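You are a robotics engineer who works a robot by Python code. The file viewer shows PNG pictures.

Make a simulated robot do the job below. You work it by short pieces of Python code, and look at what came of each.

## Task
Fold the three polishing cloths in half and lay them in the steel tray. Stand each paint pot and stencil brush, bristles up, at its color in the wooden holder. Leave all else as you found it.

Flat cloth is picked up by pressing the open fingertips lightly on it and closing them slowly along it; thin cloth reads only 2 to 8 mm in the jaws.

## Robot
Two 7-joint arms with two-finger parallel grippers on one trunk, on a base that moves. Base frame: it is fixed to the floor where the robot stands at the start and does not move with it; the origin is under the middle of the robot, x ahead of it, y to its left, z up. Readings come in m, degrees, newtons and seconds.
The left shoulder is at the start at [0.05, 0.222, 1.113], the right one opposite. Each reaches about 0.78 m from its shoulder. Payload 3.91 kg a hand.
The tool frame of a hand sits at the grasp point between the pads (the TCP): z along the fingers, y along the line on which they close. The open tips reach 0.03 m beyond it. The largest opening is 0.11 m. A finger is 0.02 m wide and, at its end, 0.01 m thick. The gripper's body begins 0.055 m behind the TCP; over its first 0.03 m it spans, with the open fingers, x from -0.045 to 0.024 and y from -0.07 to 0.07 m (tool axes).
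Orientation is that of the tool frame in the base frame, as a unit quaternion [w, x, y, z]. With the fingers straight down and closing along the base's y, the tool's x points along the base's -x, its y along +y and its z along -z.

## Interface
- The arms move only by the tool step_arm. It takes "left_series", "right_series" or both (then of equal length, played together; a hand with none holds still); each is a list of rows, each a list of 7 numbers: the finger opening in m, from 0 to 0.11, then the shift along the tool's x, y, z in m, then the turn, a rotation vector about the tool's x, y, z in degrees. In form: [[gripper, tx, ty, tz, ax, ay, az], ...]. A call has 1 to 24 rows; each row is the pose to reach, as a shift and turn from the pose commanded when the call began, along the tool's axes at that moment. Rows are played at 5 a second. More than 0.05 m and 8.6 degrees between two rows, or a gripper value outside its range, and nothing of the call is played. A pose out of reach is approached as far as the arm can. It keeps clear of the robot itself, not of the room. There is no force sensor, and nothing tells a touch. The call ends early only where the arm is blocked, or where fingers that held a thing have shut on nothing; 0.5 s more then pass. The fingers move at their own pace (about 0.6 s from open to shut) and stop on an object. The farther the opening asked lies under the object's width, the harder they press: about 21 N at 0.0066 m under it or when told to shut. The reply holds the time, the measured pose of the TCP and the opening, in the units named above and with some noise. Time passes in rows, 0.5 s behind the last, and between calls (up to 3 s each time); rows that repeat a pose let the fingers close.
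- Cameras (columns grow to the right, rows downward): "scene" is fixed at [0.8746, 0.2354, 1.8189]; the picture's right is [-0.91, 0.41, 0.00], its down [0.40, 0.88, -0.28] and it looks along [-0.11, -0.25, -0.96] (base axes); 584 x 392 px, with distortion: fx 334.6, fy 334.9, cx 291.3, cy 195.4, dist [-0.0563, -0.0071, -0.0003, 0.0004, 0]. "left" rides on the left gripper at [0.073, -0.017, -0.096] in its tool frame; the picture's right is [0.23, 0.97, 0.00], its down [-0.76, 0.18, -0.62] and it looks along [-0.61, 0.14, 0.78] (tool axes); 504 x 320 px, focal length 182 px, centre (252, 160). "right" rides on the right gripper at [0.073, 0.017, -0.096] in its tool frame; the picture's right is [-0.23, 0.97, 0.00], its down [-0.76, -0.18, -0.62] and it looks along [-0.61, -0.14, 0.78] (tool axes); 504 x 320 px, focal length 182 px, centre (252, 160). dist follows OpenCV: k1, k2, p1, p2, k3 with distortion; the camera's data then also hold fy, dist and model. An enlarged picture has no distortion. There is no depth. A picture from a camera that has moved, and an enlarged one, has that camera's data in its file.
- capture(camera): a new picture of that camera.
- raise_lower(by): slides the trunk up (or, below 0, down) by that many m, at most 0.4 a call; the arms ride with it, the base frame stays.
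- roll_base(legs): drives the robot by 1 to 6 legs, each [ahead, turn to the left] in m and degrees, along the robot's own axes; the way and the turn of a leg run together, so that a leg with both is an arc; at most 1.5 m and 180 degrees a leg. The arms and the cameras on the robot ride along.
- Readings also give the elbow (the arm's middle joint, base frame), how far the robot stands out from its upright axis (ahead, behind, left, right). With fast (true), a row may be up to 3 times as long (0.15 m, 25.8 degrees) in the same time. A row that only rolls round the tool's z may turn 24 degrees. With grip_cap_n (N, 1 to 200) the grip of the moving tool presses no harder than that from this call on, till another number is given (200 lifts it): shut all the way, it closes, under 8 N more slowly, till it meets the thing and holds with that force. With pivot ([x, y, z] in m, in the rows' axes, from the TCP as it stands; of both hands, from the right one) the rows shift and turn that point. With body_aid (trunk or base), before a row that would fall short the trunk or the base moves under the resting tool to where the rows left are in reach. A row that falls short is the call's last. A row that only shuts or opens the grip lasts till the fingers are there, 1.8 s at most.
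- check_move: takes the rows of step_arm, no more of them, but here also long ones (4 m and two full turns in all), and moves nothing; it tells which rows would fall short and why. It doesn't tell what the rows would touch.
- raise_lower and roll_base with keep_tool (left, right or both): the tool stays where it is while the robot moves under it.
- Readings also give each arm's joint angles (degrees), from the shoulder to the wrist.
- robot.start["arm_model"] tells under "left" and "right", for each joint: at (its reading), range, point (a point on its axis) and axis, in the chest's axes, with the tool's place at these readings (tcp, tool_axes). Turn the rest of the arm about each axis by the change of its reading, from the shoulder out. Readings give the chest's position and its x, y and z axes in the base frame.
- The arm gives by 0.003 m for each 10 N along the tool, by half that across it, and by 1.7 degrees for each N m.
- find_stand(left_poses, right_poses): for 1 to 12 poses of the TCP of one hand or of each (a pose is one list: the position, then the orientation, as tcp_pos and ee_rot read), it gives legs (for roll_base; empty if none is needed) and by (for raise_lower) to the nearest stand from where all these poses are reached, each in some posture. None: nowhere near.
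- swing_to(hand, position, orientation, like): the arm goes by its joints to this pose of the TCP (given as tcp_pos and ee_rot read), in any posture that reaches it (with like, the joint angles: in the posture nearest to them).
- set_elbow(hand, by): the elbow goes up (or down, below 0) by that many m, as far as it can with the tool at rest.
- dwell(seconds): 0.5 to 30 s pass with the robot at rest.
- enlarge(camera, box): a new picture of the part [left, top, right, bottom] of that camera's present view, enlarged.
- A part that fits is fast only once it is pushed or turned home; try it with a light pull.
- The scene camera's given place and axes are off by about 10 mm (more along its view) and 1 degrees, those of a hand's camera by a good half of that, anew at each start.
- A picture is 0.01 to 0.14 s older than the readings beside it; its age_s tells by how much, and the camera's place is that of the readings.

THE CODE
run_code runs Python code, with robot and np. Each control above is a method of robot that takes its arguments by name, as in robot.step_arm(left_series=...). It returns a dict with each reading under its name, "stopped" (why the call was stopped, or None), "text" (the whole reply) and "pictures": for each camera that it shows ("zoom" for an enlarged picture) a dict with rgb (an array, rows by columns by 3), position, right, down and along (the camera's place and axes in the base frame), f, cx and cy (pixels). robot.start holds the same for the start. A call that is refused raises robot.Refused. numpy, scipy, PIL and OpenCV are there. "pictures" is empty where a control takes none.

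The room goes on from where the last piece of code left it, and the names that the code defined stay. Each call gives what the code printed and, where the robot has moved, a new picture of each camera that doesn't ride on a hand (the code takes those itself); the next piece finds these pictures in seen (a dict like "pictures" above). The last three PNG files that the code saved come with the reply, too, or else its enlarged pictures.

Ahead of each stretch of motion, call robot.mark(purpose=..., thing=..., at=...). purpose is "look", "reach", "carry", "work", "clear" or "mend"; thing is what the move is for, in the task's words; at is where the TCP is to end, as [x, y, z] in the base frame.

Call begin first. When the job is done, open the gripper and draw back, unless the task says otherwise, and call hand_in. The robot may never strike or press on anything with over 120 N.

Request:
begin()

```text
The code runs in /workdir/runs/start0.
time: 0.0
left_tcp_pos: [0.3626, 0.1768, 0.9595]
left_ee_rot: [0.0, 0.0, 1.0, -0.001]
left_opening: 0.11
left_joint angles: [87.8, 50.9, -79.9, 122.2, 93.4, -97.8, 71.4]
left_elbow: [0.253, 0.441, 1.109]
right_tcp_pos: [0.3778, -0.1422, 1.0701]
right_ee_rot: [0.0, 0.001, 1.0, 0.001]
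right_opening: 0.11
right_joint angles: [116.1, 41.3, -92.4, 110.2, -66.4, 97.0, -110.0]
right_elbow: [0.263, -0.404, 1.217]
trunk travel left (down, up): [-0.355, 0.127]
robot x, y, heading: [-0.0002, 0.0004, -0.4]
stands out: [0.42, 0.29, 0.5, 0.46]
chest position: [0.0, 0.0, 1.1134]
chest axes: [[1.0, 0.0, 0.0], [0.0, 1.0, 0.0], [0.0, 0.0, 1.0]]
at 0 s; pictures: scene
```

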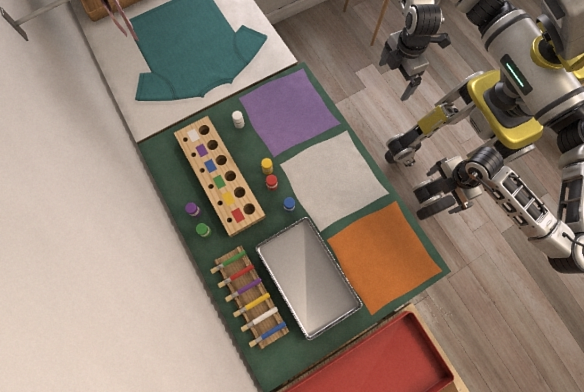

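```python
import numpy as np, cv2
from PIL import Image
print(robot.start.keys())
for k,v in robot.start.items():
    if k not in('pictures',): print(k, v)
p=robot.start['pictures']['scene']
print({k:v for k,v in p.items() if k!='rgb'})
def save(p,name,s=1):
    im=Image.fromarray(p['rgb'].astype(np.uint8))
    if s!=1: im=im.resize((int(im.width*s),int(im.height*s)),Image.LANCZOS)
    im.save(name)
Z={}
for n,b in dict(a=[160,100,310,250],b=[195,210,375,360],c=[130,50,460,392]).items():
    r=robot.enlarge(camera='scene',box=b)
    Z[n]=r['pictures']['zoom']
    print({k:v for k,v in Z[n].items() if k!='rgb'},Z[n]['rgb'].shape)
    save(Z[n],f'z{n}.png')
```

```text
dict_keys(['stopped', 'text', 'time', 'left_tcp_pos', 'left_ee_rot', 'left_opening', 'left_joint angles', 'left_elbow', 'right_tcp_pos', 'right_ee_rot', 'right_opening', 'right_joint angles', 'right_elbow', 'trunk travel left (down, up)', 'robot x, y, heading', 'stands out', 'chest position', 'chest axes', 'pictures', 'arm_model'])
stopped None
text time: 0.0
left_tcp_pos: [0.3626, 0.1768, 0.9595]
left_ee_rot: [0.0, 0.0, 1.0, -0.001]
left_opening: 0.11
left_joint angles: [87.8, 50.9, -79.9, 122.2, 93.4, -97.8, 71.4]
left_elbow: [0.253, 0.441, 1.109]
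right_tcp_pos: [0.3778, -0.1422, 1.0701]
right_ee_rot: [0.0, 0.001, 1.0, 0.001]
right_opening: 0.11
right_joint angles: [116.1, 41.3, -92.4, 110.2, -66.4, 97.0, -110.0]
right_elbow: [0.263, -0.404, 1.217]
trunk travel left (down, up): [-0.355, 0.127]
robot x, y, heading: [-0.0002, 0.0004, -0.4]
stands out: [0.42, 0.29, 0.5, 0.46]
chest position: [0.0, 0.0, 1.1134]
chest axes: [[1.0, 0.0, 0.0], [0.0, 1.0, 0.0], [0.0, 0.0, 1.0]]
time 0.0
left_tcp_pos [0.3626, 0.1768, 0.9595]
left_ee_rot [0.0, 0.0, 1.0, -0.001]
left_opening 0.11
left_joint angles [87.8, 50.9, -79.9, 122.2, 93.4, -97.8, 71.4]
left_elbow [0.253, 0.441, 1.109]
right_tcp_pos [0.3778, -0.1422, 1.0701]
right_ee_rot [0.0, 0.001, 1.0, 0.001]
right_opening 0.11
right_joint angles [116.1, 41.3, -92.4, 110.2, -66.4, 97.0, -110.0]
right_elbow [0.263, -0.404, 1.217]
trunk travel left (down, up) [-0.355, 0.127]
robot x, y, heading [-0.0002, 0.0004, -0.4]
stands out [0.42, 0.29, 0.5, 0.46]
chest position [0.0, 0.0, 1.1134]
chest axes [[1.0, 0.0, 0.0], [0.0, 1.0, 0.0], [0.0, 0.0, 1.0]]
arm_model {'left': {'at': [87.83, 50.93, -79.94, 122.23, 93.37, -97.77, 71.39], 'range': [[-66.0, 170.0], [-23.0, 147.0], [-147.0, 147.0], [2.0, 144.0], [-164.0, 164.0], [-115.0, 115.0], [-172.0, 172.0]], 'point': [[0.05, 0.1578, 0.0], [0.05, 0.2222, 0.0], [0.1062, 0.2916, -0.0021], [0.2528, 0.4409, -0.0042], [0.3008, 0.3609, 0.0095], [0.3627, 0.177, 0.0361], [0.3627, 0.1769, -0.0189]], 'axis': [[0.0, -1.0, 0.0], [0.0378, 0.0, 0.9993], [-0.6298, -0.7764, 0.0239], [0.0982, -0.1101, -0.9891], [-0.3159, 0.939, -0.1359], [-0.9478, -0.3188, 0.0008], [0.0005, 0.001, 1.0]], 'slides': [False, False, False, False, False, False, False], 'tcp': [0.3626, 0.1768, -0.1539], 'tool_axes': [[-1.0, 0.0004, 0.0005], [0.0004, 1.0, -0.001], [-0.0005, -0.001, -1.0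]]}, 'right': {'at': [116.06, 41.33, -92.38, 110.19, -66.37, 96.99, -109.97], 'range': [[-66.0, 170.0], [-23.0, 147.0], [-147.0, 147.0], [2.0, 144.0], [-164.0, 164.0], [-115.0, 115.0], [-172.0, 172.0]], 'point': [[0.05, -0.1578, 0.0], [0.05, -0.2222, 0.0], [0.1102, -0.2812, 0.0295], [0.263, -0.4038, 0.1032], [0.3112, -0.3251, 0.1225], [0.3779, -0.1425, 0.1466], [0.3779, -0.1424, 0.0916]], 'axis': [[0.0, -1.0, 0.0], [0.4393, 0.0, -0.8983], [0.6746, -0.6604, 0.3299], [-0.4143, 0.0312, 0.9096], [0.3406, 0.9321, 0.1231], [-0.9393, 0.3431, 0.0011], [-0.0006, 0.0017, -1.0]], 'slides': [False, False, False, False, False, False, False], 'tcp': [0.3778, -0.1422, -0.0434], 'tool_axes': [[-1.0, 0.0016, 0.0006], [0.0016, 1.0, 0.0017], [-0.0006, 0.0017, -1.0]]}}
{'position': array([0.8746, 0.2354, 1.8189]), 'right': array([-0.9109,  0.4125,  0.    ]), 'down': array([ 0.3962,  0.875 , -0.2782]), 'along': array([-0.1148, -0.2535, -0.9605]), 'f': 334.6, 'cx': 291.3, 'cy': 195.4, 'fy': 334.9, 'dist': array([-0.0563, -0.0071, -0.0003,  0.0004,  0.    ]), 'model': 'radial', 'age_s': 0.101}
{'position': array([0.8746, 0.2354, 1.8189]), 'right': array([-0.9109,  0.4125,  0.    ]), 'down': array([ 0.3962,  0.875 , -0.2782]), 'along': array([-0.1148, -0.2535, -0.9605]), 'f': 862.7, 'cx': 439.4, 'cy': 249.0, 'age_s': 0.101} (391, 584, 3)
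{'position': array([0.8746, 0.2354, 1.8189]), 'right': array([-0.9109,  0.4125,  0.    ]), 'down': array([ 0.3962,  0.875 , -0.2782]), 'along': array([-0.1148, -0.2535, -0.9605]), 'f': 854.7, 'cx': 308.6, 'cy': -37.4, 'age_s': 0.101} (391, 584, 3)
{'position': array([0.8746, 0.2354, 1.8189]), 'right': array([-0.9109,  0.4125,  0.    ]), 'down': array([ 0.3962,  0.875 , -0.2782]), 'along': array([-0.1148, -0.2535, -0.9605]), 'f': 370.3, 'cx': 287.6, 'cy': 165.1, 'age_s': 0.101} (391, 584, 3)
at 0 s; pictures: za.png, zb.png, zc.png
```

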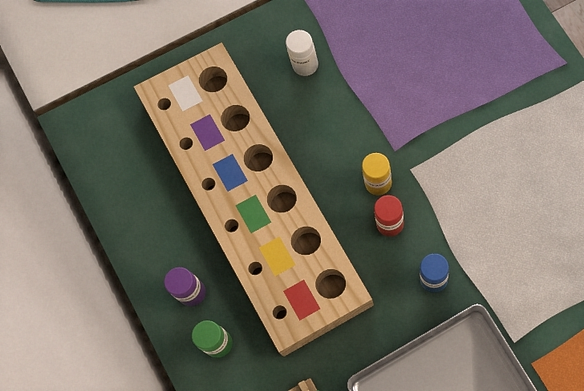

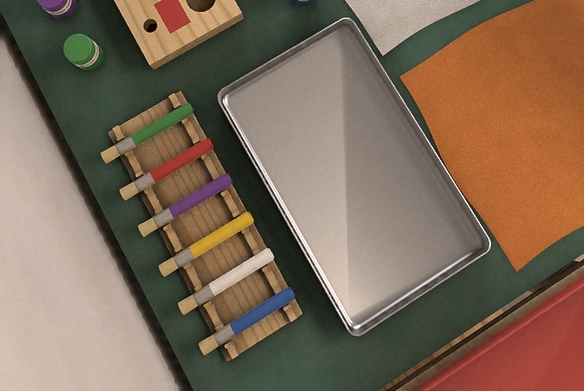

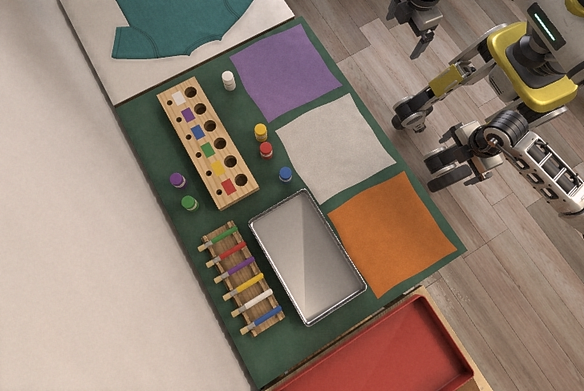

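```python
L0=robot.capture(camera='left')['pictures']['left']
R0=robot.capture(camera='right')['pictures']['right']
for p in (L0,R0): print({k:v for k,v in p.items() if k!='rgb'})
save(L0,'L0.png',2); save(R0,'R0.png',2)
S0=robot.start['pictures']['scene']; save(S0,'S0.png',2)
```

```text
{'position': array([0.29  , 0.1602, 1.0552]), 'right': array([-0.2269,  0.9739, -0.002 ]), 'down': array([0.7623, 0.1789, 0.6219]), 'along': array([ 0.606 ,  0.1396, -0.783 ]), 'f': 181.9, 'cx': 252.0, 'cy': 160.0, 'age_s': 0.103}
{'position': array([ 0.3053, -0.1253,  1.1655]), 'right': array([2.287e-01, 9.735e-01, 2.000e-04]), 'down': array([ 0.7621, -0.1792,  0.6223]), 'along': array([ 0.6057, -0.1422, -0.7828]), 'f': 181.9, 'cx': 252.0, 'cy': 160.0, 'age_s': 0.102}
at 0 s; pictures: L0.png, R0.png, S0.png
```

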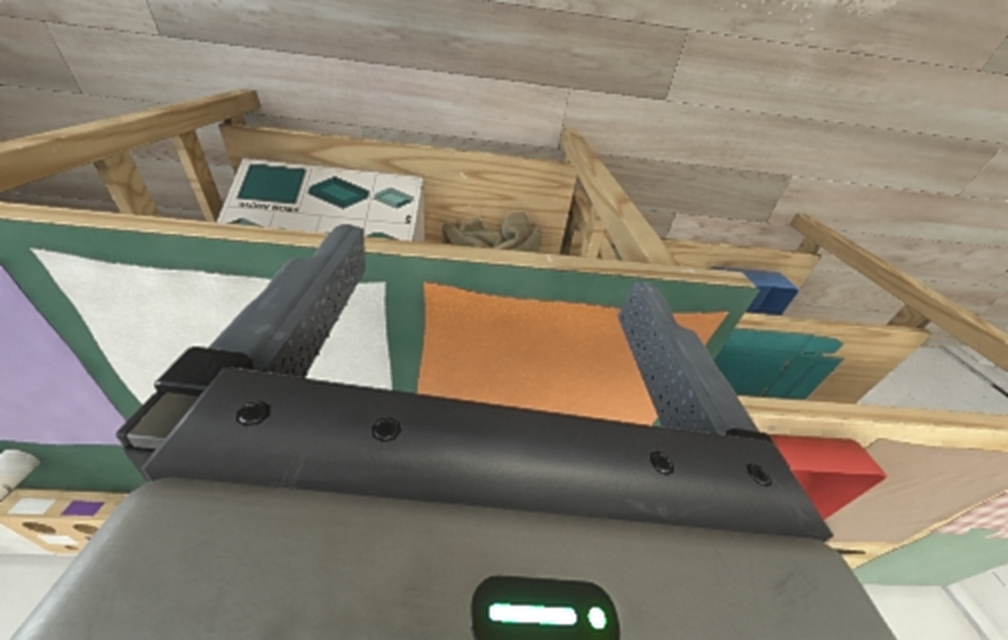

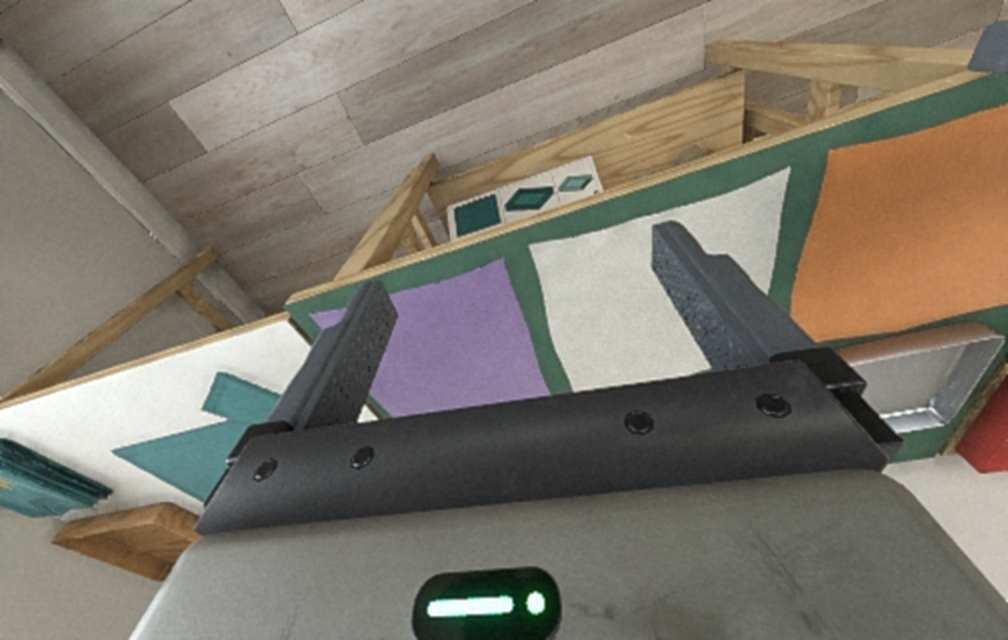

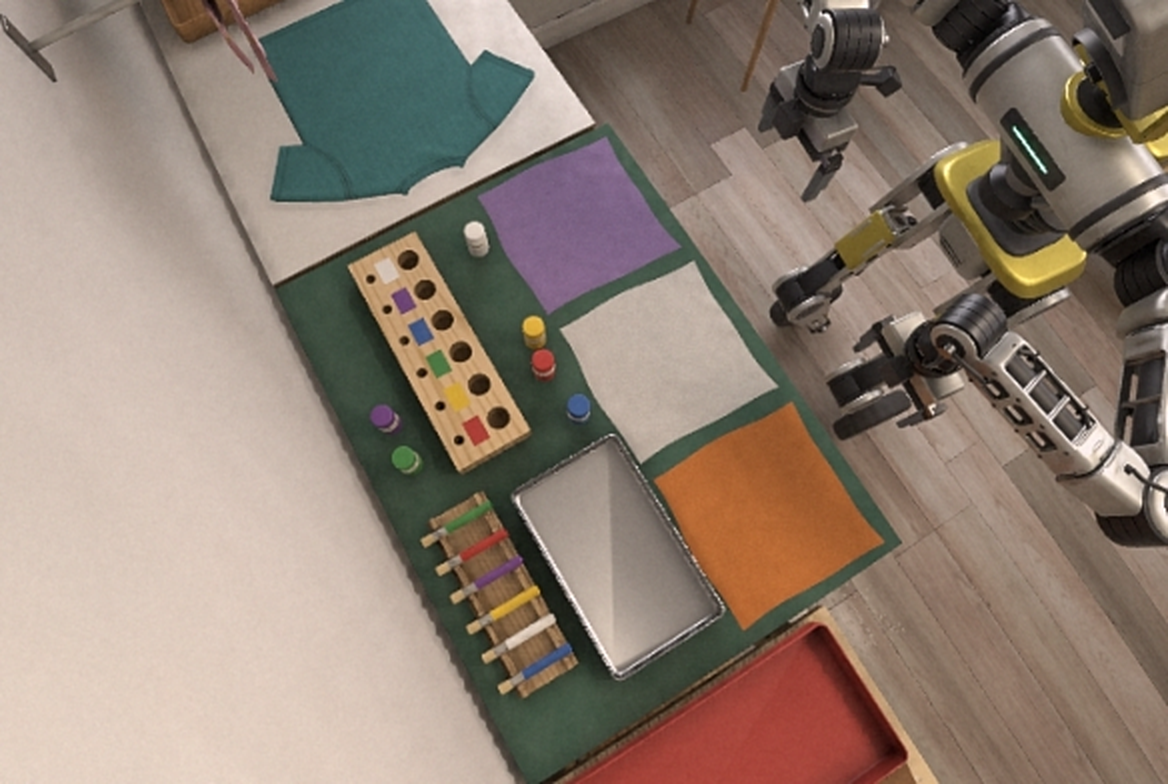

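```python
from scipy.spatial.transform import Rotation as Rot
from scipy.optimize import least_squares
def ray(p,u,v):
    fy=p.get('fy',p['f'])
    if 'dist' in p and p['dist'] is not None:
        K=np.array([[p['f'],0,p['cx']],[0,fy,p['cy']],[0,0,1]])
        x,y=cv2.undistortPoints(np.array([[[u,v]]],float),K,np.array(p['dist']))[0,0]
    else:
        x,y=(u-p['cx'])/p['f'],(v-p['cy'])/fy
    d=x*np.array(p['right'])+y*np.array(p['down'])+np.array(p['along'])
    return np.array(p['position']),d/np.linalg.norm(d)
def onz(p,u,v,z):
    o,d=ray(p,u,v); return o+d*(z-o[2])/d[2]
def proj(p,X):
    X=np.atleast_2d(np.array(X,float))-np.array(p['position'])
    x=X@p['right']/(X@p['along']); y=X@p['down']/(X@p['along'])
    if 'dist' in p and p['dist'] is not None:
        k1,k2,p1,p2,k3=p['dist']; r2=x*x+y*y; f=1+k1*r2+k2*r2*r2+k3*r2**3
        x,y=x*f+2*p1*x*y+p2*(r2+2*x*x), y*f+p1*(r2+2*y*y)+2*p2*x*y
    return np.stack([x*p['f']+p['cx'],y*p.get('fy',p['f'])+p['cy']],1).squeeze()
def tri(rs):
    A=np.zeros((3,3));b=np.zeros(3)
    for o,d in rs:
        M=np.eye(3)-np.outer(d,d);A+=M;b+=M@o
    X=np.linalg.solve(A,b)
    return X,[np.linalg.norm(np.cross(X-o,d)) for o,d in rs]
np.set_printoptions(precision=4,suppress=True,linewidth=150)
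h=lambda a:(a[0]/2-0.25,a[1]/2-0.25)
C={'pn-':dict(S=(608,138),R=(309,314)),'pn+':dict(S=(681,246),R=(503,258)),
'wn-':dict(S=(695,261),R=(528,245),L=(32,249)),'wn+':dict(S=(779,386),R=(791,167),L=(385,282)),
'on-':dict(S=(793,403),R=(829,150),L=(425,283)),'on+':dict(S=(884,543),L=(728,312)),'of-':dict(S=(655,479),R=(806,342))}
P=dict(S=S0,L=L0,R=R0)
for k,c in C.items():
    print(k,tri([ray(P[a],*h(b)) for a,b in c.items()]))
    if len(c)==3: print('   LR',tri([ray(P[a],*h(b)) for a,b in c.items() if a!='S']))
for n,b in dict(a=[230,55,350,165],b=[270,120,400,240],c=[315,190,455,325]).items():
    r=robot.enlarge(camera='scene',box=b)
    Z['c'+n]=r['pictures']['zoom']
    save(Z['c'+n],f'z{n}.png')
```

```text
pn- (array([ 0.5205, -0.4358,  0.8036]), [np.float64(0.006769490566349843), np.float64(0.006769490566349924)])
pn+ (array([ 0.4981, -0.1817,  0.8128]), [np.float64(0.011214961155372793), np.float64(0.011214961155372896)])
wn- (array([ 0.4893, -0.1496,  0.8137]), [np.float64(0.008978795248144206), np.float64(0.009437545923581035), np.float64(0.001243403731851721)])
   LR (array([ 0.4825, -0.1408,  0.8205]), [np.float64(0.0021644512005396482), np.float64(0.0021644512005398516)])
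wn+ (array([0.4638, 0.1001, 0.8147]), [np.float64(0.012288726544537007), np.float64(0.009061807277531113), np.float64(0.004385887187890043)])
   LR (array([0.4574, 0.1052, 0.8204]), [np.float64(0.001125963846431398), np.float64(0.001125963846431274)])
on- (array([0.4567, 0.1315, 0.814 ]), [np.float64(0.010674646878495914), np.float64(0.008174233714768234), np.float64(0.0031594412478213704)])
   LR (array([0.4504, 0.1348, 0.8203]), [np.float64(0.0002855980432724225), np.float64(0.00028559804327250393)])
on+ (array([0.4333, 0.3776, 0.8071]), [np.float64(0.010035515708908994), np.float64(0.010035515708908867)])
of- (array([0.7018, 0.1575, 0.824 ]), [np.float64(0.02036914956271324), np.float64(0.020369149562713216)])
at 0 s; pictures: za.png, zb.png, zc.png
```

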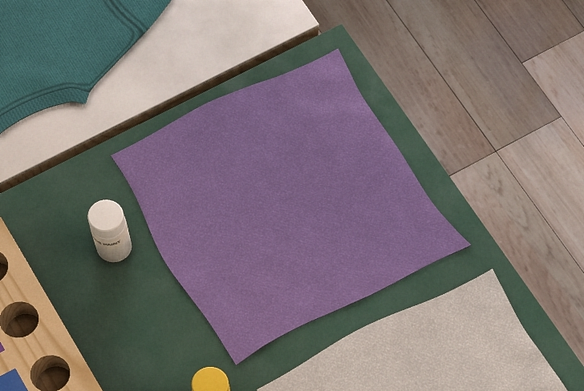

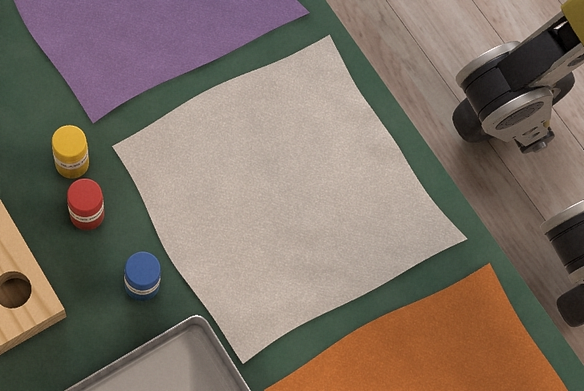

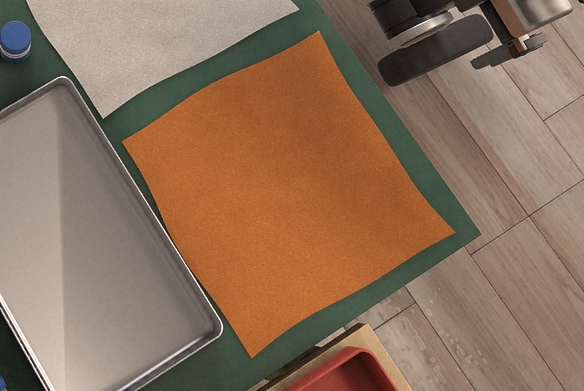

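```python
for n,b in dict(a=[165,110,275,180],b=[175,170,305,245],c=[200,240,310,355]).items():
    r=robot.enlarge(camera='scene',box=b)
    Z['d'+n]=r['pictures']['zoom']
    print({k:v for k,v in Z['d'+n].items() if k in('f','cx','cy')})
    save(Z['d'+n],f'z{n}.png',2)
```

```text
{'f': 1751.1, 'cx': 669.3, 'cy': 462.0}
{'f': 1491.2, 'cx': 522.8, 'cy': 141.1}
{'f': 1110.5, 'cx': 415.0, 'cy': -148.3}
at 0 s; pictures: za.png, zb.png, zc.png
```

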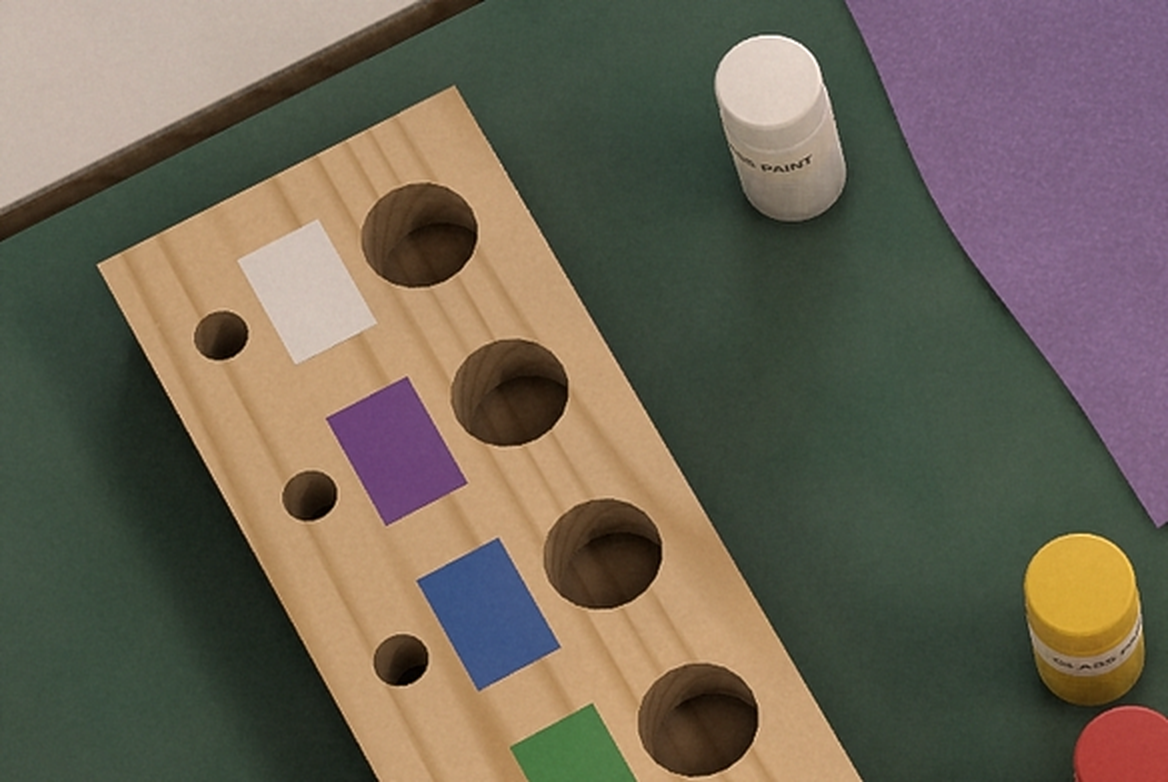

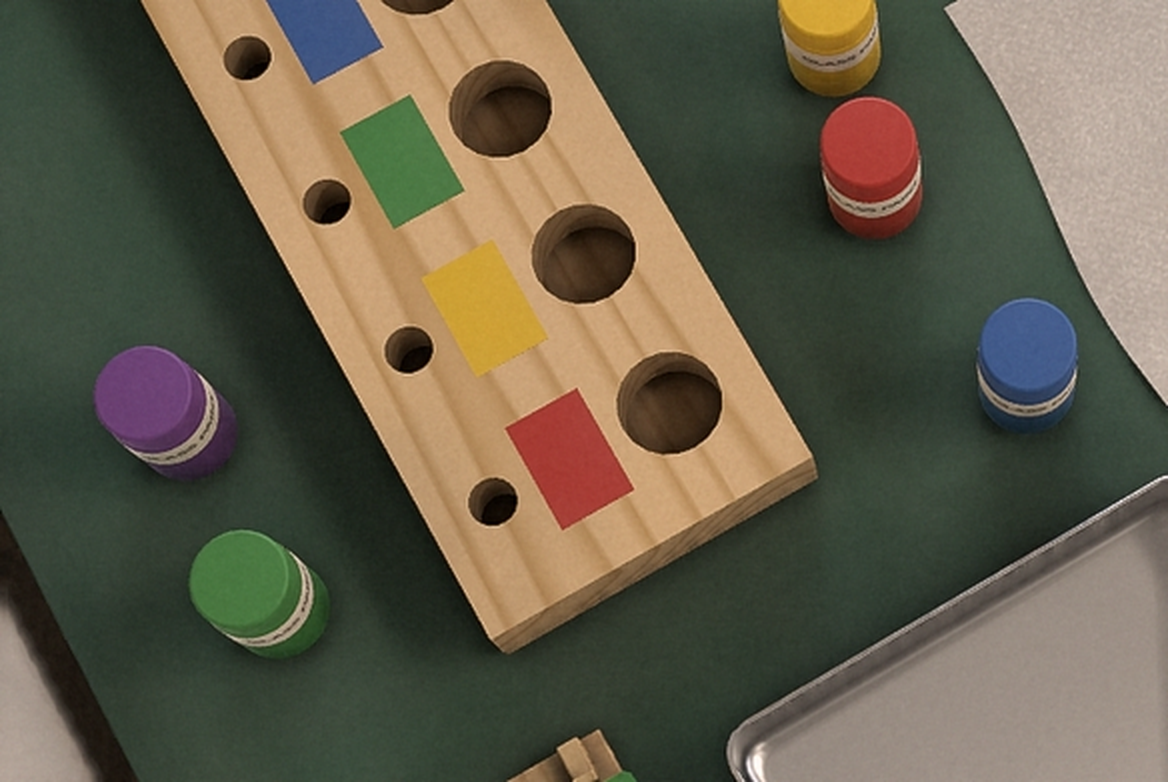

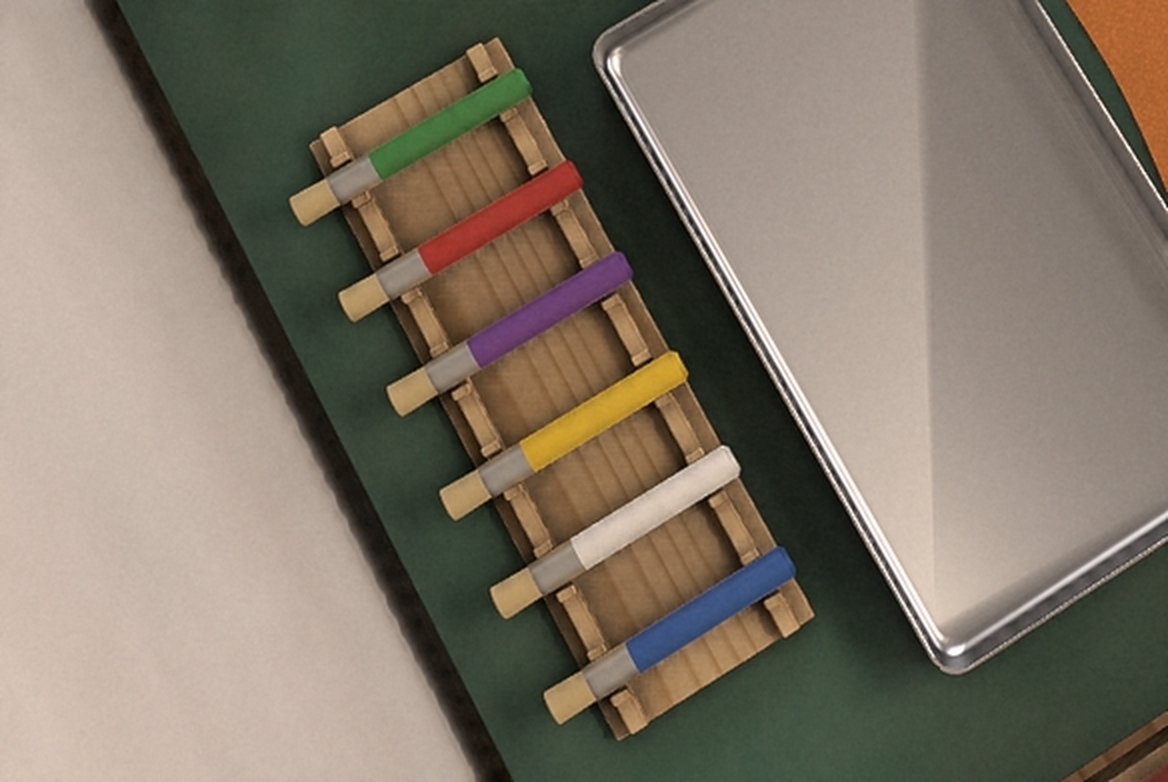

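```python
for n,(c,b) in dict(a=('left',[0,100,130,300]),b=('left',[160,100,400,230]),c=('right',[330,40,504,250])).items():
    r=robot.enlarge(camera=c,box=b)
    Z['e'+n]=r['pictures']['zoom']
    print({k:v for k,v in Z['e'+n].items() if k in('f','cx','cy')},Z['e'+n]['rgb'].shape)
    save(Z['e'+n],f'z{n}.png',2)
h=lambda a:(a[0]/2-0.25,a[1]/2-0.25)
for k,(p,a,z) in dict(pn_=(S0,(608,138),.82),pnp=(S0,(681,246),.82),pfp=(S0,(551,314),.82),pf_=(S0,(478,195),.82),
  wn_=(S0,(695,261),.82),wnp=(S0,(779,386),.82),wfp=(S0,(643,461),.82),wf_=(S0,(560,328),.82),
  on_=(S0,(793,403),.82),onp=(S0,(884,543),.82),ofp=(S0,(745,629),.82),of_=(S0,(655,479),.82),
  t1=(S0,(613,431),.85),t2=(S0,(727,610),.85),t3=(S0,(620,682),.85),t4=(S0,(509,495),.85),
  tab1=(S0,(608,123),.82),tab2=(S0,(901,545),.82),tab3=(S0,(274,287),.82),tab4=(S0,(528,783),.82),
  hw=(Z['da'],(420,235),.86),hr=(Z['db'],(670,402),.86),bw=(Z['da'],(221,335),.86),br=(Z['db'],(493,502),.86),
  potw=(Z['da'],(768,80),.88),poty=(Z['da'],(1081,582),.88),potr=(Z['db'],(870,140),.88),potb=(Z['db'],(1028,345),.88),potp=(Z['db'],(146,393),.88),potg=(Z['db'],(241,578),.88),
  g0=(Z['dc'],(527,82),.85),g1=(Z['dc'],(296,212),.85),b0=(Z['dc'],(790,560),.85),b1=(Z['dc'],(550,710),.85)).items():
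    print(k,onz(p,*h(a),z))
```

```text
{'f': 291.1, 'cx': 403.2, 'cy': 96.0} (320, 504, 3)
{'f': 382.0, 'cx': 193.2, 'cy': 149.5} (320, 504, 3)
{'f': 277.2, 'cx': 120.0, 'cy': 182.9} (320, 504, 3)
pn_ [ 0.5239 -0.4329  0.82  ]
pnp [ 0.503  -0.1902  0.82  ]
pfp [ 0.7489 -0.1674  0.82  ]
pf_ [ 0.775  -0.4204  0.82  ]
wn_ [ 0.4943 -0.156   0.82  ]
wnp [0.4724 0.0904 0.82  ]
wfp [0.718  0.1088 0.82  ]
wf_ [ 0.7454 -0.1394  0.82  ]
on_ [0.4658 0.1236 0.82  ]
onp [0.4462 0.368  0.82  ]
ofp [0.6906 0.3874 0.82  ]
of_ [0.7134 0.1409 0.82  ]
t1 [0.7437 0.0537 0.85  ]
t2 [0.7072 0.3499 0.85  ]
t3 [0.8822 0.373  0.85  ]
t4 [0.9207 0.0776 0.85  ]
tab1 [ 0.5105 -0.4616  0.82  ]
tab2 [0.4244 0.3815 0.82  ]
tab3 [ 1.1467 -0.4022  0.82  ]
tab4 [1.051  0.4437 0.82  ]
hw [ 0.9236 -0.33    0.86  ]
hr [ 0.8903 -0.0316  0.86  ]
bw [ 0.9893 -0.3234  0.86  ]
br [ 0.956  -0.0243  0.86  ]
potw [ 0.8097 -0.3234  0.88  ]
poty [ 0.7877 -0.1363  0.88  ]
potr [ 0.7953 -0.0815  0.88  ]
potb [0.7765 0.0044 0.88  ]
potp [ 1.0436 -0.0989  0.88  ]
potg [ 1.0365 -0.029   0.88  ]
g0 [0.9487 0.0807 0.85  ]
g1 [1.0591 0.091  0.85  ]
b0 [0.9241 0.3046 0.85  ]
b1 [1.0349 0.3163 0.85  ]
at 0 s; pictures: za.png, zb.png, zc.png
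```

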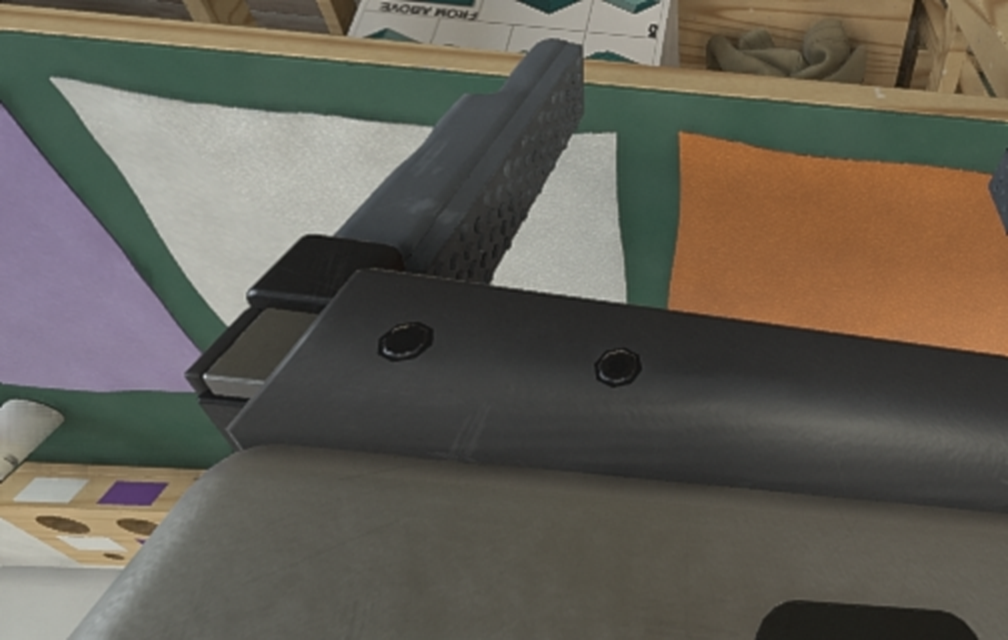

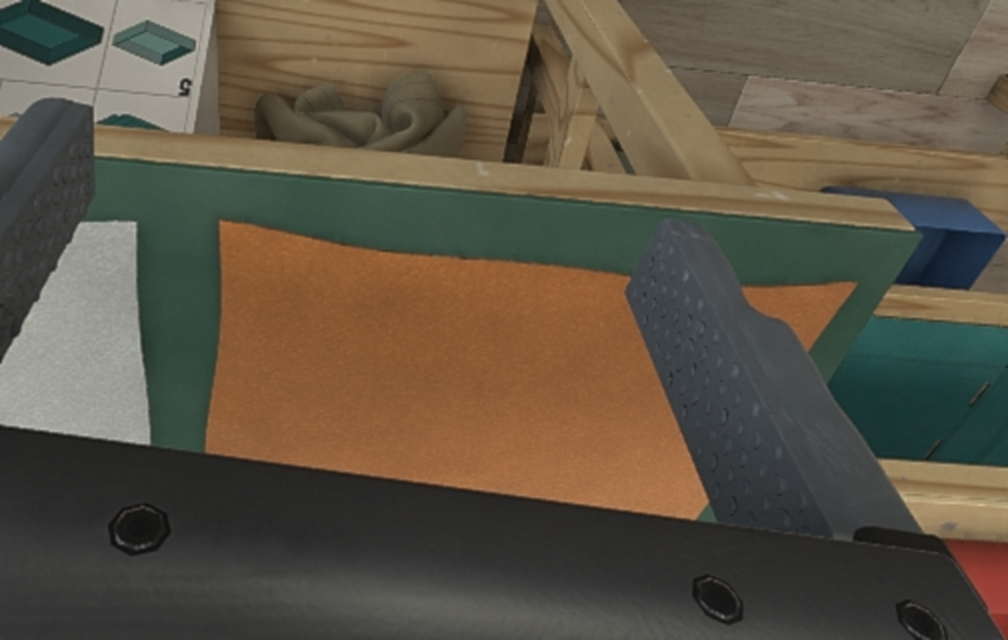

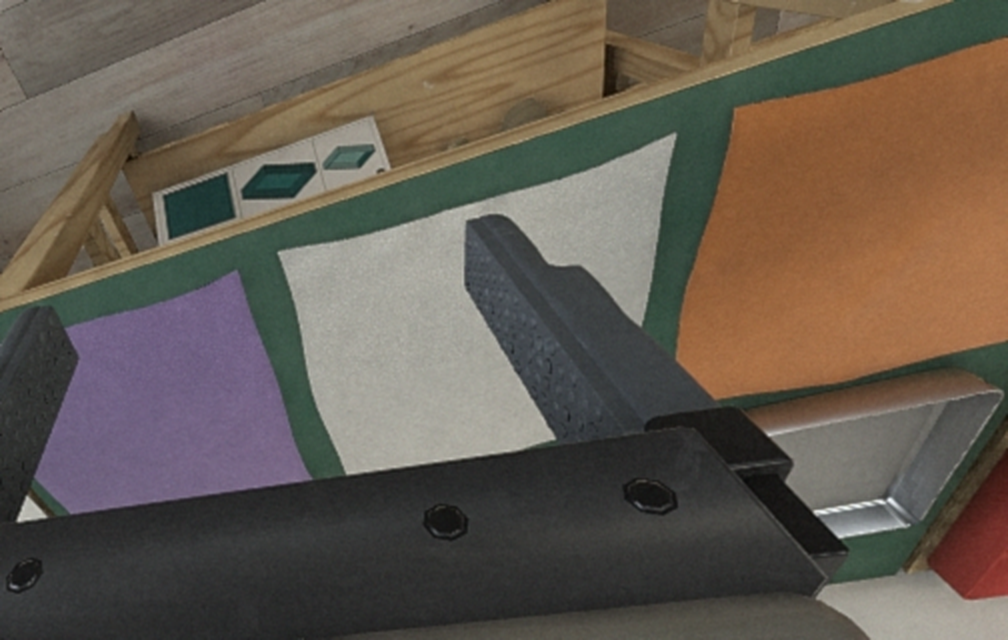

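```python
for n,(c,b) in dict(a=('scene',[370,60,584,280]),b=('scene',[380,130,490,230]),c=('left',[90,30,420,150])).items():
    r=robot.enlarge(camera=c,box=b)
    Z['f'+n]=r['pictures']['zoom']
    print({k:v for k,v in Z['f'+n].items() if k in('f','cx','cy')},Z['f'+n]['rgb'].shape)
    save(Z['f'+n],f'z{n}.png',2)
print(proj(S0,[[0.3626,0.1768,0.9595],[0,0,0],[0,0,.5],[0,0,.8],[0,0,1.113]])*2)
```

```text
{'f': 558.2, 'cx': 39.6, 'cy': 241.5} (391, 584, 3)
{'f': 1280.8, 'cx': -267.9, 'cy': 255.9} (391, 584, 3)
{'f': 277.8, 'cx': 247.4, 'cy': 244.4} (320, 504, 3)
[[ 907.3132  379.6966]
 [ 826.287   374.5722]
 [ 906.0114  304.899 ]
 [ 983.5186  236.4383]
 [1111.2996  121.3723]]
at 0 s; pictures: za.png, zb.png, zc.png
```

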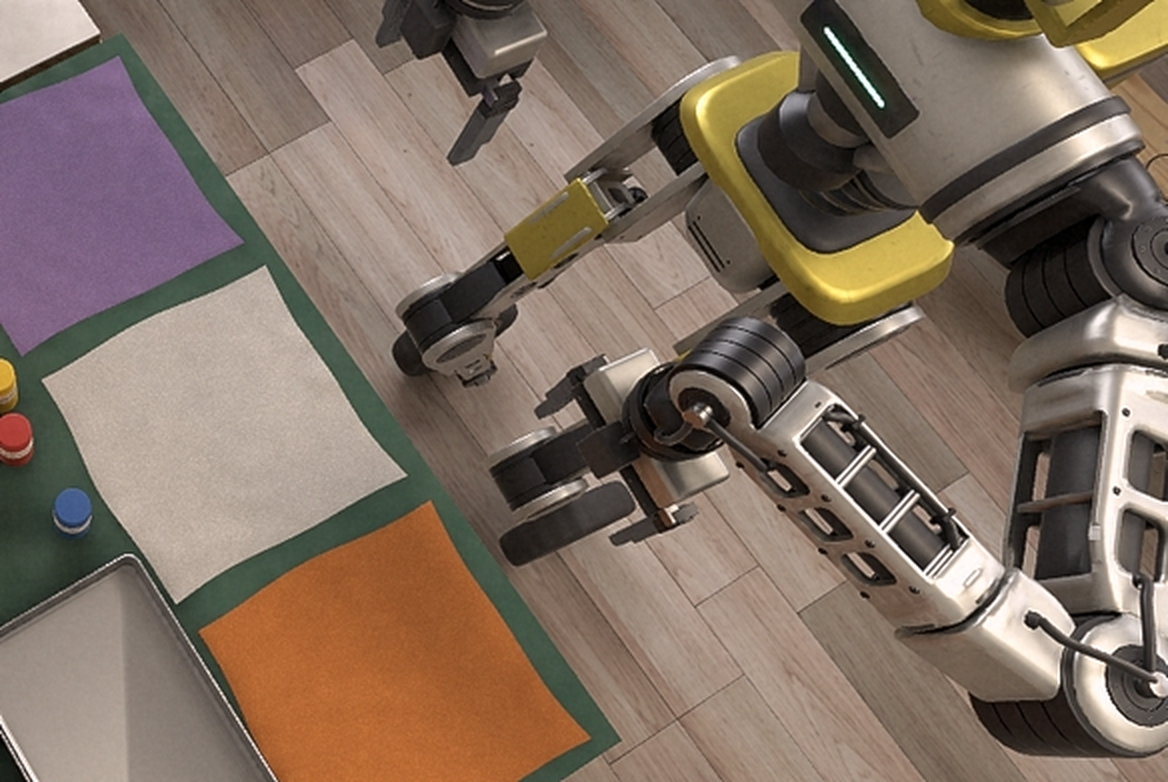

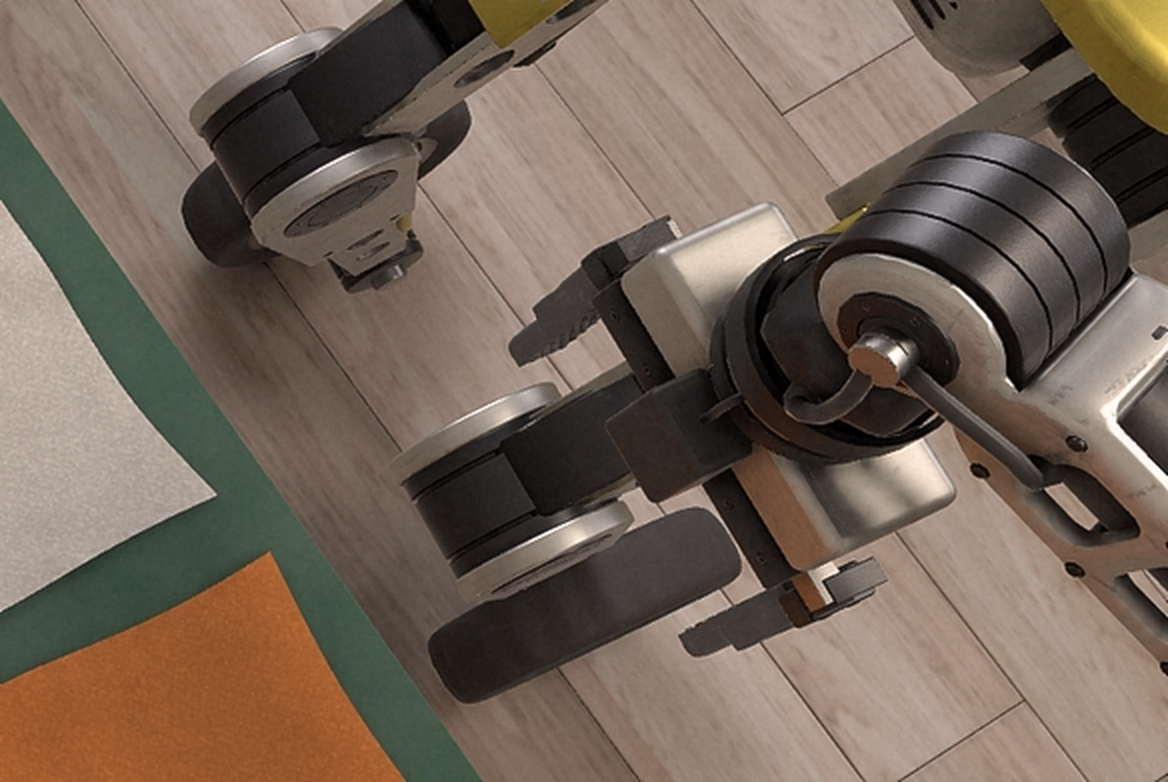

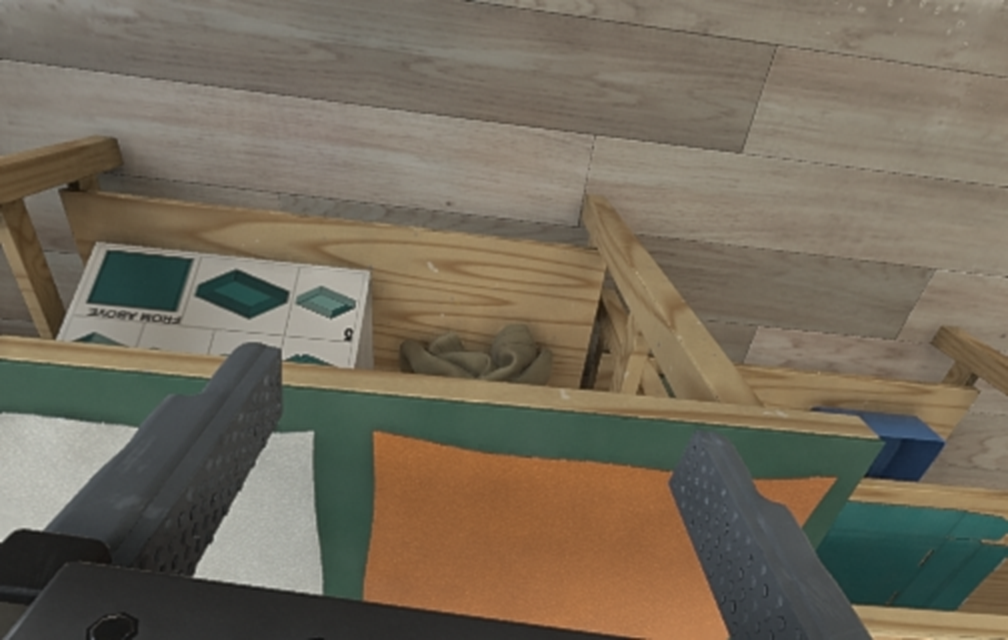

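```python
p=Z['ffb'] if 'ffb' in Z else Z['fb']
for nm,a in dict(kneeL=(420,545),kneeR=(215,185),wheelLf=(435,670),wheelLb=(735,540),wheelRf=(190,230),wheelRb=(465,110)).items():
    print(nm,[onz(p,*h(a),z) for z in (0.13,0.3,0.4,0.5)])
p=Z['fa']
for nm,a in dict(hipR=(685,105),hipL=(820,315),chest=(860,90)).items():
    print(nm,[onz(p,*h(a),z) for z in (0.7,0.8,.9,1.0,1.1)])
p=Z['fc']
for nm,a in dict(legR=(118,140),legL=(598,197),shR=(60,192),shL=(603,255),leg3=(945,328)).items():
    print(nm,[onz(p,*h(a),z) for z in (0,0.1,0.2,0.3)])
# shelf right cam
for nm,a in dict(legR=(432,153),legL=(706,46),shL=(744,70),shR=(432,185)).items():
    print(nm,[onz(R0,*h(a),z) for z in (0,0.1,0.2,0.3)])
q=[0,0,1,0]
for pose in ([0.98,0.2,0.86],[0.98,0.1,0.86],[1.04,-0.1,0.87]):
    try: print(robot.find_stand(left_poses=[pose+q]))
    except Exception as e: print(e)
```

```text
kneeL [array([0.0872, 0.0804, 0.13  ]), array([0.1665, 0.096 , 0.3   ]), array([0.2131, 0.1052, 0.4   ]), array([0.2597, 0.1143, 0.5   ])]
kneeR [array([ 0.0854, -0.211 ,  0.13  ]), array([ 0.1648, -0.1661,  0.3   ]), array([ 0.2116, -0.1396,  0.4   ]), array([ 0.2583, -0.1132,  0.5   ])]
wheelLf [array([0.1223, 0.1605, 0.13  ]), array([0.1981, 0.168 , 0.3   ]), array([0.2426, 0.1724, 0.4   ]), array([0.2871, 0.1769, 0.5   ])]
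wheelLb [array([-0.1109,  0.1662,  0.13  ]), array([-0.0117,  0.1732,  0.3   ]), array([0.0466, 0.1773, 0.4   ]), array([0.105 , 0.1814, 0.5   ])]
wheelRf [array([ 0.1183, -0.188 ,  0.13  ]), array([ 0.1944, -0.1454,  0.3   ]), array([ 0.2392, -0.1204,  0.4   ]), array([ 0.284 , -0.0953,  0.5   ])]
wheelRb [array([-0.1068, -0.188 ,  0.13  ]), array([-0.008 , -0.1454,  0.3   ]), array([ 0.0501, -0.1203,  0.4   ]), array([ 0.1082, -0.0952,  0.5   ])]
hipR [array([-0.0852, -0.1864,  0.7   ]), array([ 0.0006, -0.1487,  0.8   ]), array([ 0.0864, -0.111 ,  0.9   ]), array([ 0.1722, -0.0733,  1.    ]), array([ 0.2579, -0.0356,  1.1   ])]
hipL [array([-0.0739,  0.0989,  0.7   ]), array([0.0109, 0.1111, 0.8   ]), array([0.0956, 0.1233, 0.9   ]), array([0.1804, 0.1355, 1.    ]), array([0.2652, 0.1477, 1.1   ])]
chest [array([-0.2815, -0.1196,  0.7   ]), array([-0.1782, -0.0878,  0.8   ]), array([-0.0749, -0.0561,  0.9   ]), array([ 0.0285, -0.0244,  1.    ]), array([0.1318, 0.0073, 1.1   ])]
legR [array([ 0.5427, -0.4105,  0.    ]), array([ 0.5188, -0.3564,  0.1   ]), array([ 0.4948, -0.3023,  0.2   ]), array([ 0.4709, -0.2483,  0.3   ])]
legL [array([0.4449, 0.3745, 0.    ]), array([0.4302, 0.3542, 0.1   ]), array([0.4155, 0.3339, 0.2   ]), array([0.4009, 0.3135, 0.3   ])]
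shR [array([ 0.646 , -0.5209,  0.    ]), array([ 0.6122, -0.4563,  0.1   ]), array([ 0.5785, -0.3918,  0.2   ]), array([ 0.5448, -0.3272,  0.3   ])]
shL [array([0.5327, 0.4155, 0.    ]), array([0.5097, 0.3913, 0.1   ]), array([0.4867, 0.3671, 0.2   ]), array([0.4637, 0.3429, 0.3   ])]
leg3 [array([0.5098, 1.1178, 0.    ]), array([0.489 , 1.0271, 0.1   ]), array([0.4681, 0.9363, 0.2   ]), array([0.4473, 0.8456, 0.3   ])]
legR [array([ 0.5334, -0.4018,  0.    ]), array([ 0.5138, -0.3781,  0.1   ]), array([ 0.4942, -0.3544,  0.2   ]), array([ 0.4747, -0.3306,  0.3   ])]
legL [array([0.4517, 0.37  , 0.    ]), array([0.4392, 0.3275, 0.1   ]), array([0.4266, 0.285 , 0.2   ]), array([0.414 , 0.2425, 0.3   ])]
shL [array([0.5281, 0.4733, 0.    ]), array([0.509, 0.422, 0.1  ]), array([0.4898, 0.3706, 0.2   ]), array([0.4707, 0.3192, 0.3   ])]
shR [array([ 0.6227, -0.4348,  0.    ]), array([ 0.5954, -0.4083,  0.1   ]), array([ 0.5682, -0.3817,  0.2   ]), array([ 0.541 , -0.3552,  0.3   ])]
{'stopped': None, 'text': 'legs: None\nby: None', 'legs': None, 'by': None, 'pictures': {}}
{'stopped': None, 'text': 'legs: [[0.0, -18.4], [0.2372, 0.0], [0.0, -41.6]]\nby: 0.0', 'legs': [[0.0, -18.4], [0.2372, 0.0], [0.0, -41.6]], 'by': 0.0, 'pictures': {}}
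{'stopped': None, 'text': 'legs: None\nby: None', 'legs': None, 'by': None, 'pictures': {}}
at 0 s; pictures: scene
```

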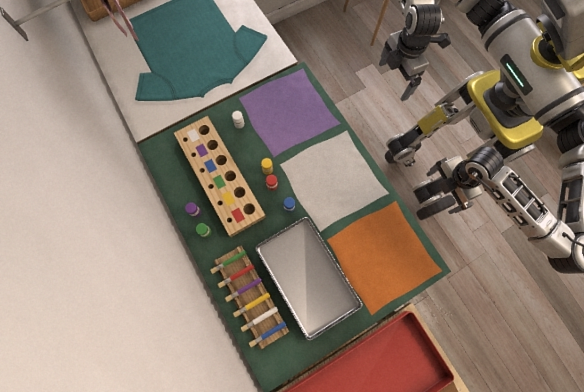

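```python
# ---------- bundle adjustment
OBS=[]  # (cam, pic, name, (u,v), sigma_rad, stand)
def addobs(cam,p,d,s=1,sig=0.7,stand=0):
    for k,a in d.items():
        uv=((a[0]+.5)/s-.5,(a[1]+.5)/s-.5)
        OBS.append((cam,{kk:vv for kk,vv in p.items() if kk!='rgb'},k,uv,sig,stand))
def corr(p,d):
    R=np.array([p['right'],p['down'],p['along']]).T
    U,_,Vt=np.linalg.svd(R);R=U@Vt
    R2=R@Rot.from_rotvec(d[3:]).as_matrix()
    q=dict(p);q['position']=np.array(p['position'])+R@d[:3];q['right'],q['down'],q['along']=R2.T
    return q
addobs('left',Z['ea'],{'wn-':(49,76),'wn+':(615,132),'on-':(679,131),'Hw':(62,525),'Bw':(113,556)},2)
addobs('left',Z['eb'],{'wn+':(136,222),'on-':(219,220),'on+':(857,283),'tab2':(921,234)},2)
addobs('right',Z['ec'],{'pn+':(238,270),'wn-':(277,251),'wn+':(676,133),'on-':(734,108)},2)
addobs('right',R0,{'pn-':(309,314),'tab1':(286,305)},2,sig=1)
addobs('scene',Z['ca'],{'pn-':(339,49),'pn+':(471,244),'pf+':(237,364),'pf-':(110,155),'wn-':(492,268),'tab1':(340,25)},sig=1)
addobs('scene',Z['cb'],{'wn-':(330,34),'wn+':(467,239),'wf+':(244,364),'wf-':(112,146),'on-':(489,263)},sig=1)
addobs('scene',Z['cc'],{'on-':(319,30),'on+':(456,233),'of+':(251,358),'of-':(122,142),'tab2':(481,235)},sig=1)
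addobs('scene',Z['da'],{'Hw':(420,235),'Bw':(221,335)},2)
addobs('scene',Z['fb'],{'K1':(517,355),'K2':(686,645)},2,sig=3)
addobs('scene',Z['fa'],{'K3':(454,160)},2,sig=2)
KNOWN={'K1':np.array([0.3626,0.1768-.06,0.9305]),'K2':np.array([0.3626,0.1768+.06,0.9305]),'K3':np.array([0.3778,-0.1422+.06,1.041])}
def plane_of(n):
    if n[:2] in('pn','pf','wn','wf','on','of'): return 'zt',0.001,0.001
    if n[:3]=='tab': return 'zt',0,0.0005
    if n[0] in 'HBP': return 'zh',0,0.0002
    return None
PTS={};CAL={c:np.zeros(6) for c in('scene','left','right')};PL={'zt':.82,'zh':.86}
def BA(verbose=True):
    names=sorted({o[2] for o in OBS if o[2] not in KNOWN})
    for n in names:
        if n not in PTS:
            o=[o for o in OBS if o[2]==n][0]; pl=plane_of(n)
            PTS[n]=onz(o[1],*o[3],PL[pl[0]] if pl else .85)
    x0=np.concatenate([CAL['scene'],CAL['left'],CAL['right'],[PL['zt'],PL['zh']]]+[PTS[n] for n in names])
    def un(x): return dict(scene=x[:6],left=x[6:12],right=x[12:18]),dict(zt=x[18],zh=x[19]),{n:x[20+3*i:23+3*i] for i,n in enumerate(names)}
    def f(x):
        cal,pl,pts=un(x);r=[];cache={}
        for c,p,n,uv,sg,st in OBS:
            key=(c,tuple(p['position']),p['f'],p['cx'],p['cy'])
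            if key not in cache: cache[key]=corr(p,cal[c])
            r+=list((proj(cache[key],KNOWN[n] if n in KNOWN else pts[n])-uv)/sg)
        for n in names:
            q=plane_of(n)
            if q: r.append((pts[n][2]-pl[q[0]]-q[1])/q[2])
        r+=list(cal['scene']/[.007,.007,.012,.012,.012,.012])
        for c in('left','right'): r+=list(cal[c]/[.004,.004,.005,.007,.007,.007])
        return np.array(r)
    s=least_squares(f,x0,x_scale=0.001)
    cal,pl,pts=un(s.x);CAL.update(cal);PL.update(pl);PTS.update(pts)
    sd=np.sqrt(np.diag(np.linalg.pinv(s.jac.T@s.jac)))
    if verbose:
        print('cost',s.cost,len(s.fun)-len(x0),PL,sd[18:20]);print(CAL)
        for i,o in enumerate(OBS):
            e=s.fun[2*i:2*i+2]
            if np.abs(e).max()>2: print('res',o[0],o[2],e*o[4])
    return s
s=BA()
for n,v in PTS.items(): print(n,v)
for a,b in (((243,160),(447,205)),((422,176),(592,156))):
    print('box',tri([ray(corr(L0,CAL['left']),*h(a)),ray(corr(R0,CAL['right']),*h(b))]))
```

```text
cost 16.093252674893204 38 {'zt': np.float64(0.8247001763299331), 'zh': np.float64(0.8584925920709501)} [0.0037 0.0049]
{'scene': array([ 0.0091, -0.0032,  0.0052, -0.0064,  0.0203, -0.0086]), 'left': array([ 0.0017, -0.0014, -0.0122,  0.0015,  0.0048,  0.0108]), 'right': array([-0.0015, -0.0012, -0.01  ,  0.0024,  0.0018, -0.0086])}
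Bw [ 0.9626 -0.302   0.8585]
Hw [ 0.8978 -0.3092  0.8585]
of+ [0.6661 0.4021 0.8257]
of- [0.6895 0.1574 0.8257]
on+ [0.4164 0.3821 0.8261]
on- [0.441  0.1352 0.826 ]
pf+ [ 0.7278 -0.1478  0.8257]
pf- [ 0.7535 -0.3921  0.8257]
pn+ [ 0.4801 -0.1699  0.8262]
pn- [ 0.5039 -0.4128  0.8257]
tab1 [ 0.4906 -0.4379  0.8246]
tab2 [0.3918 0.394  0.8244]
wf+ [0.6961 0.1275 0.8257]
wf- [ 0.7213 -0.118   0.8257]
wn+ [0.4486 0.1057 0.8259]
wn- [ 0.4724 -0.1402  0.8259]
box (array([ 0.6343, -0.3694,  0.1718]), [np.float64(0.0032008222999074278), np.float64(0.0032008222999073523)])
box (array([0.587 , 0.0358, 0.1717]), [np.float64(0.003306775562606926), np.float64(0.003306775562606984)])
at 0 s; pictures: none, as the robot has not moved
```

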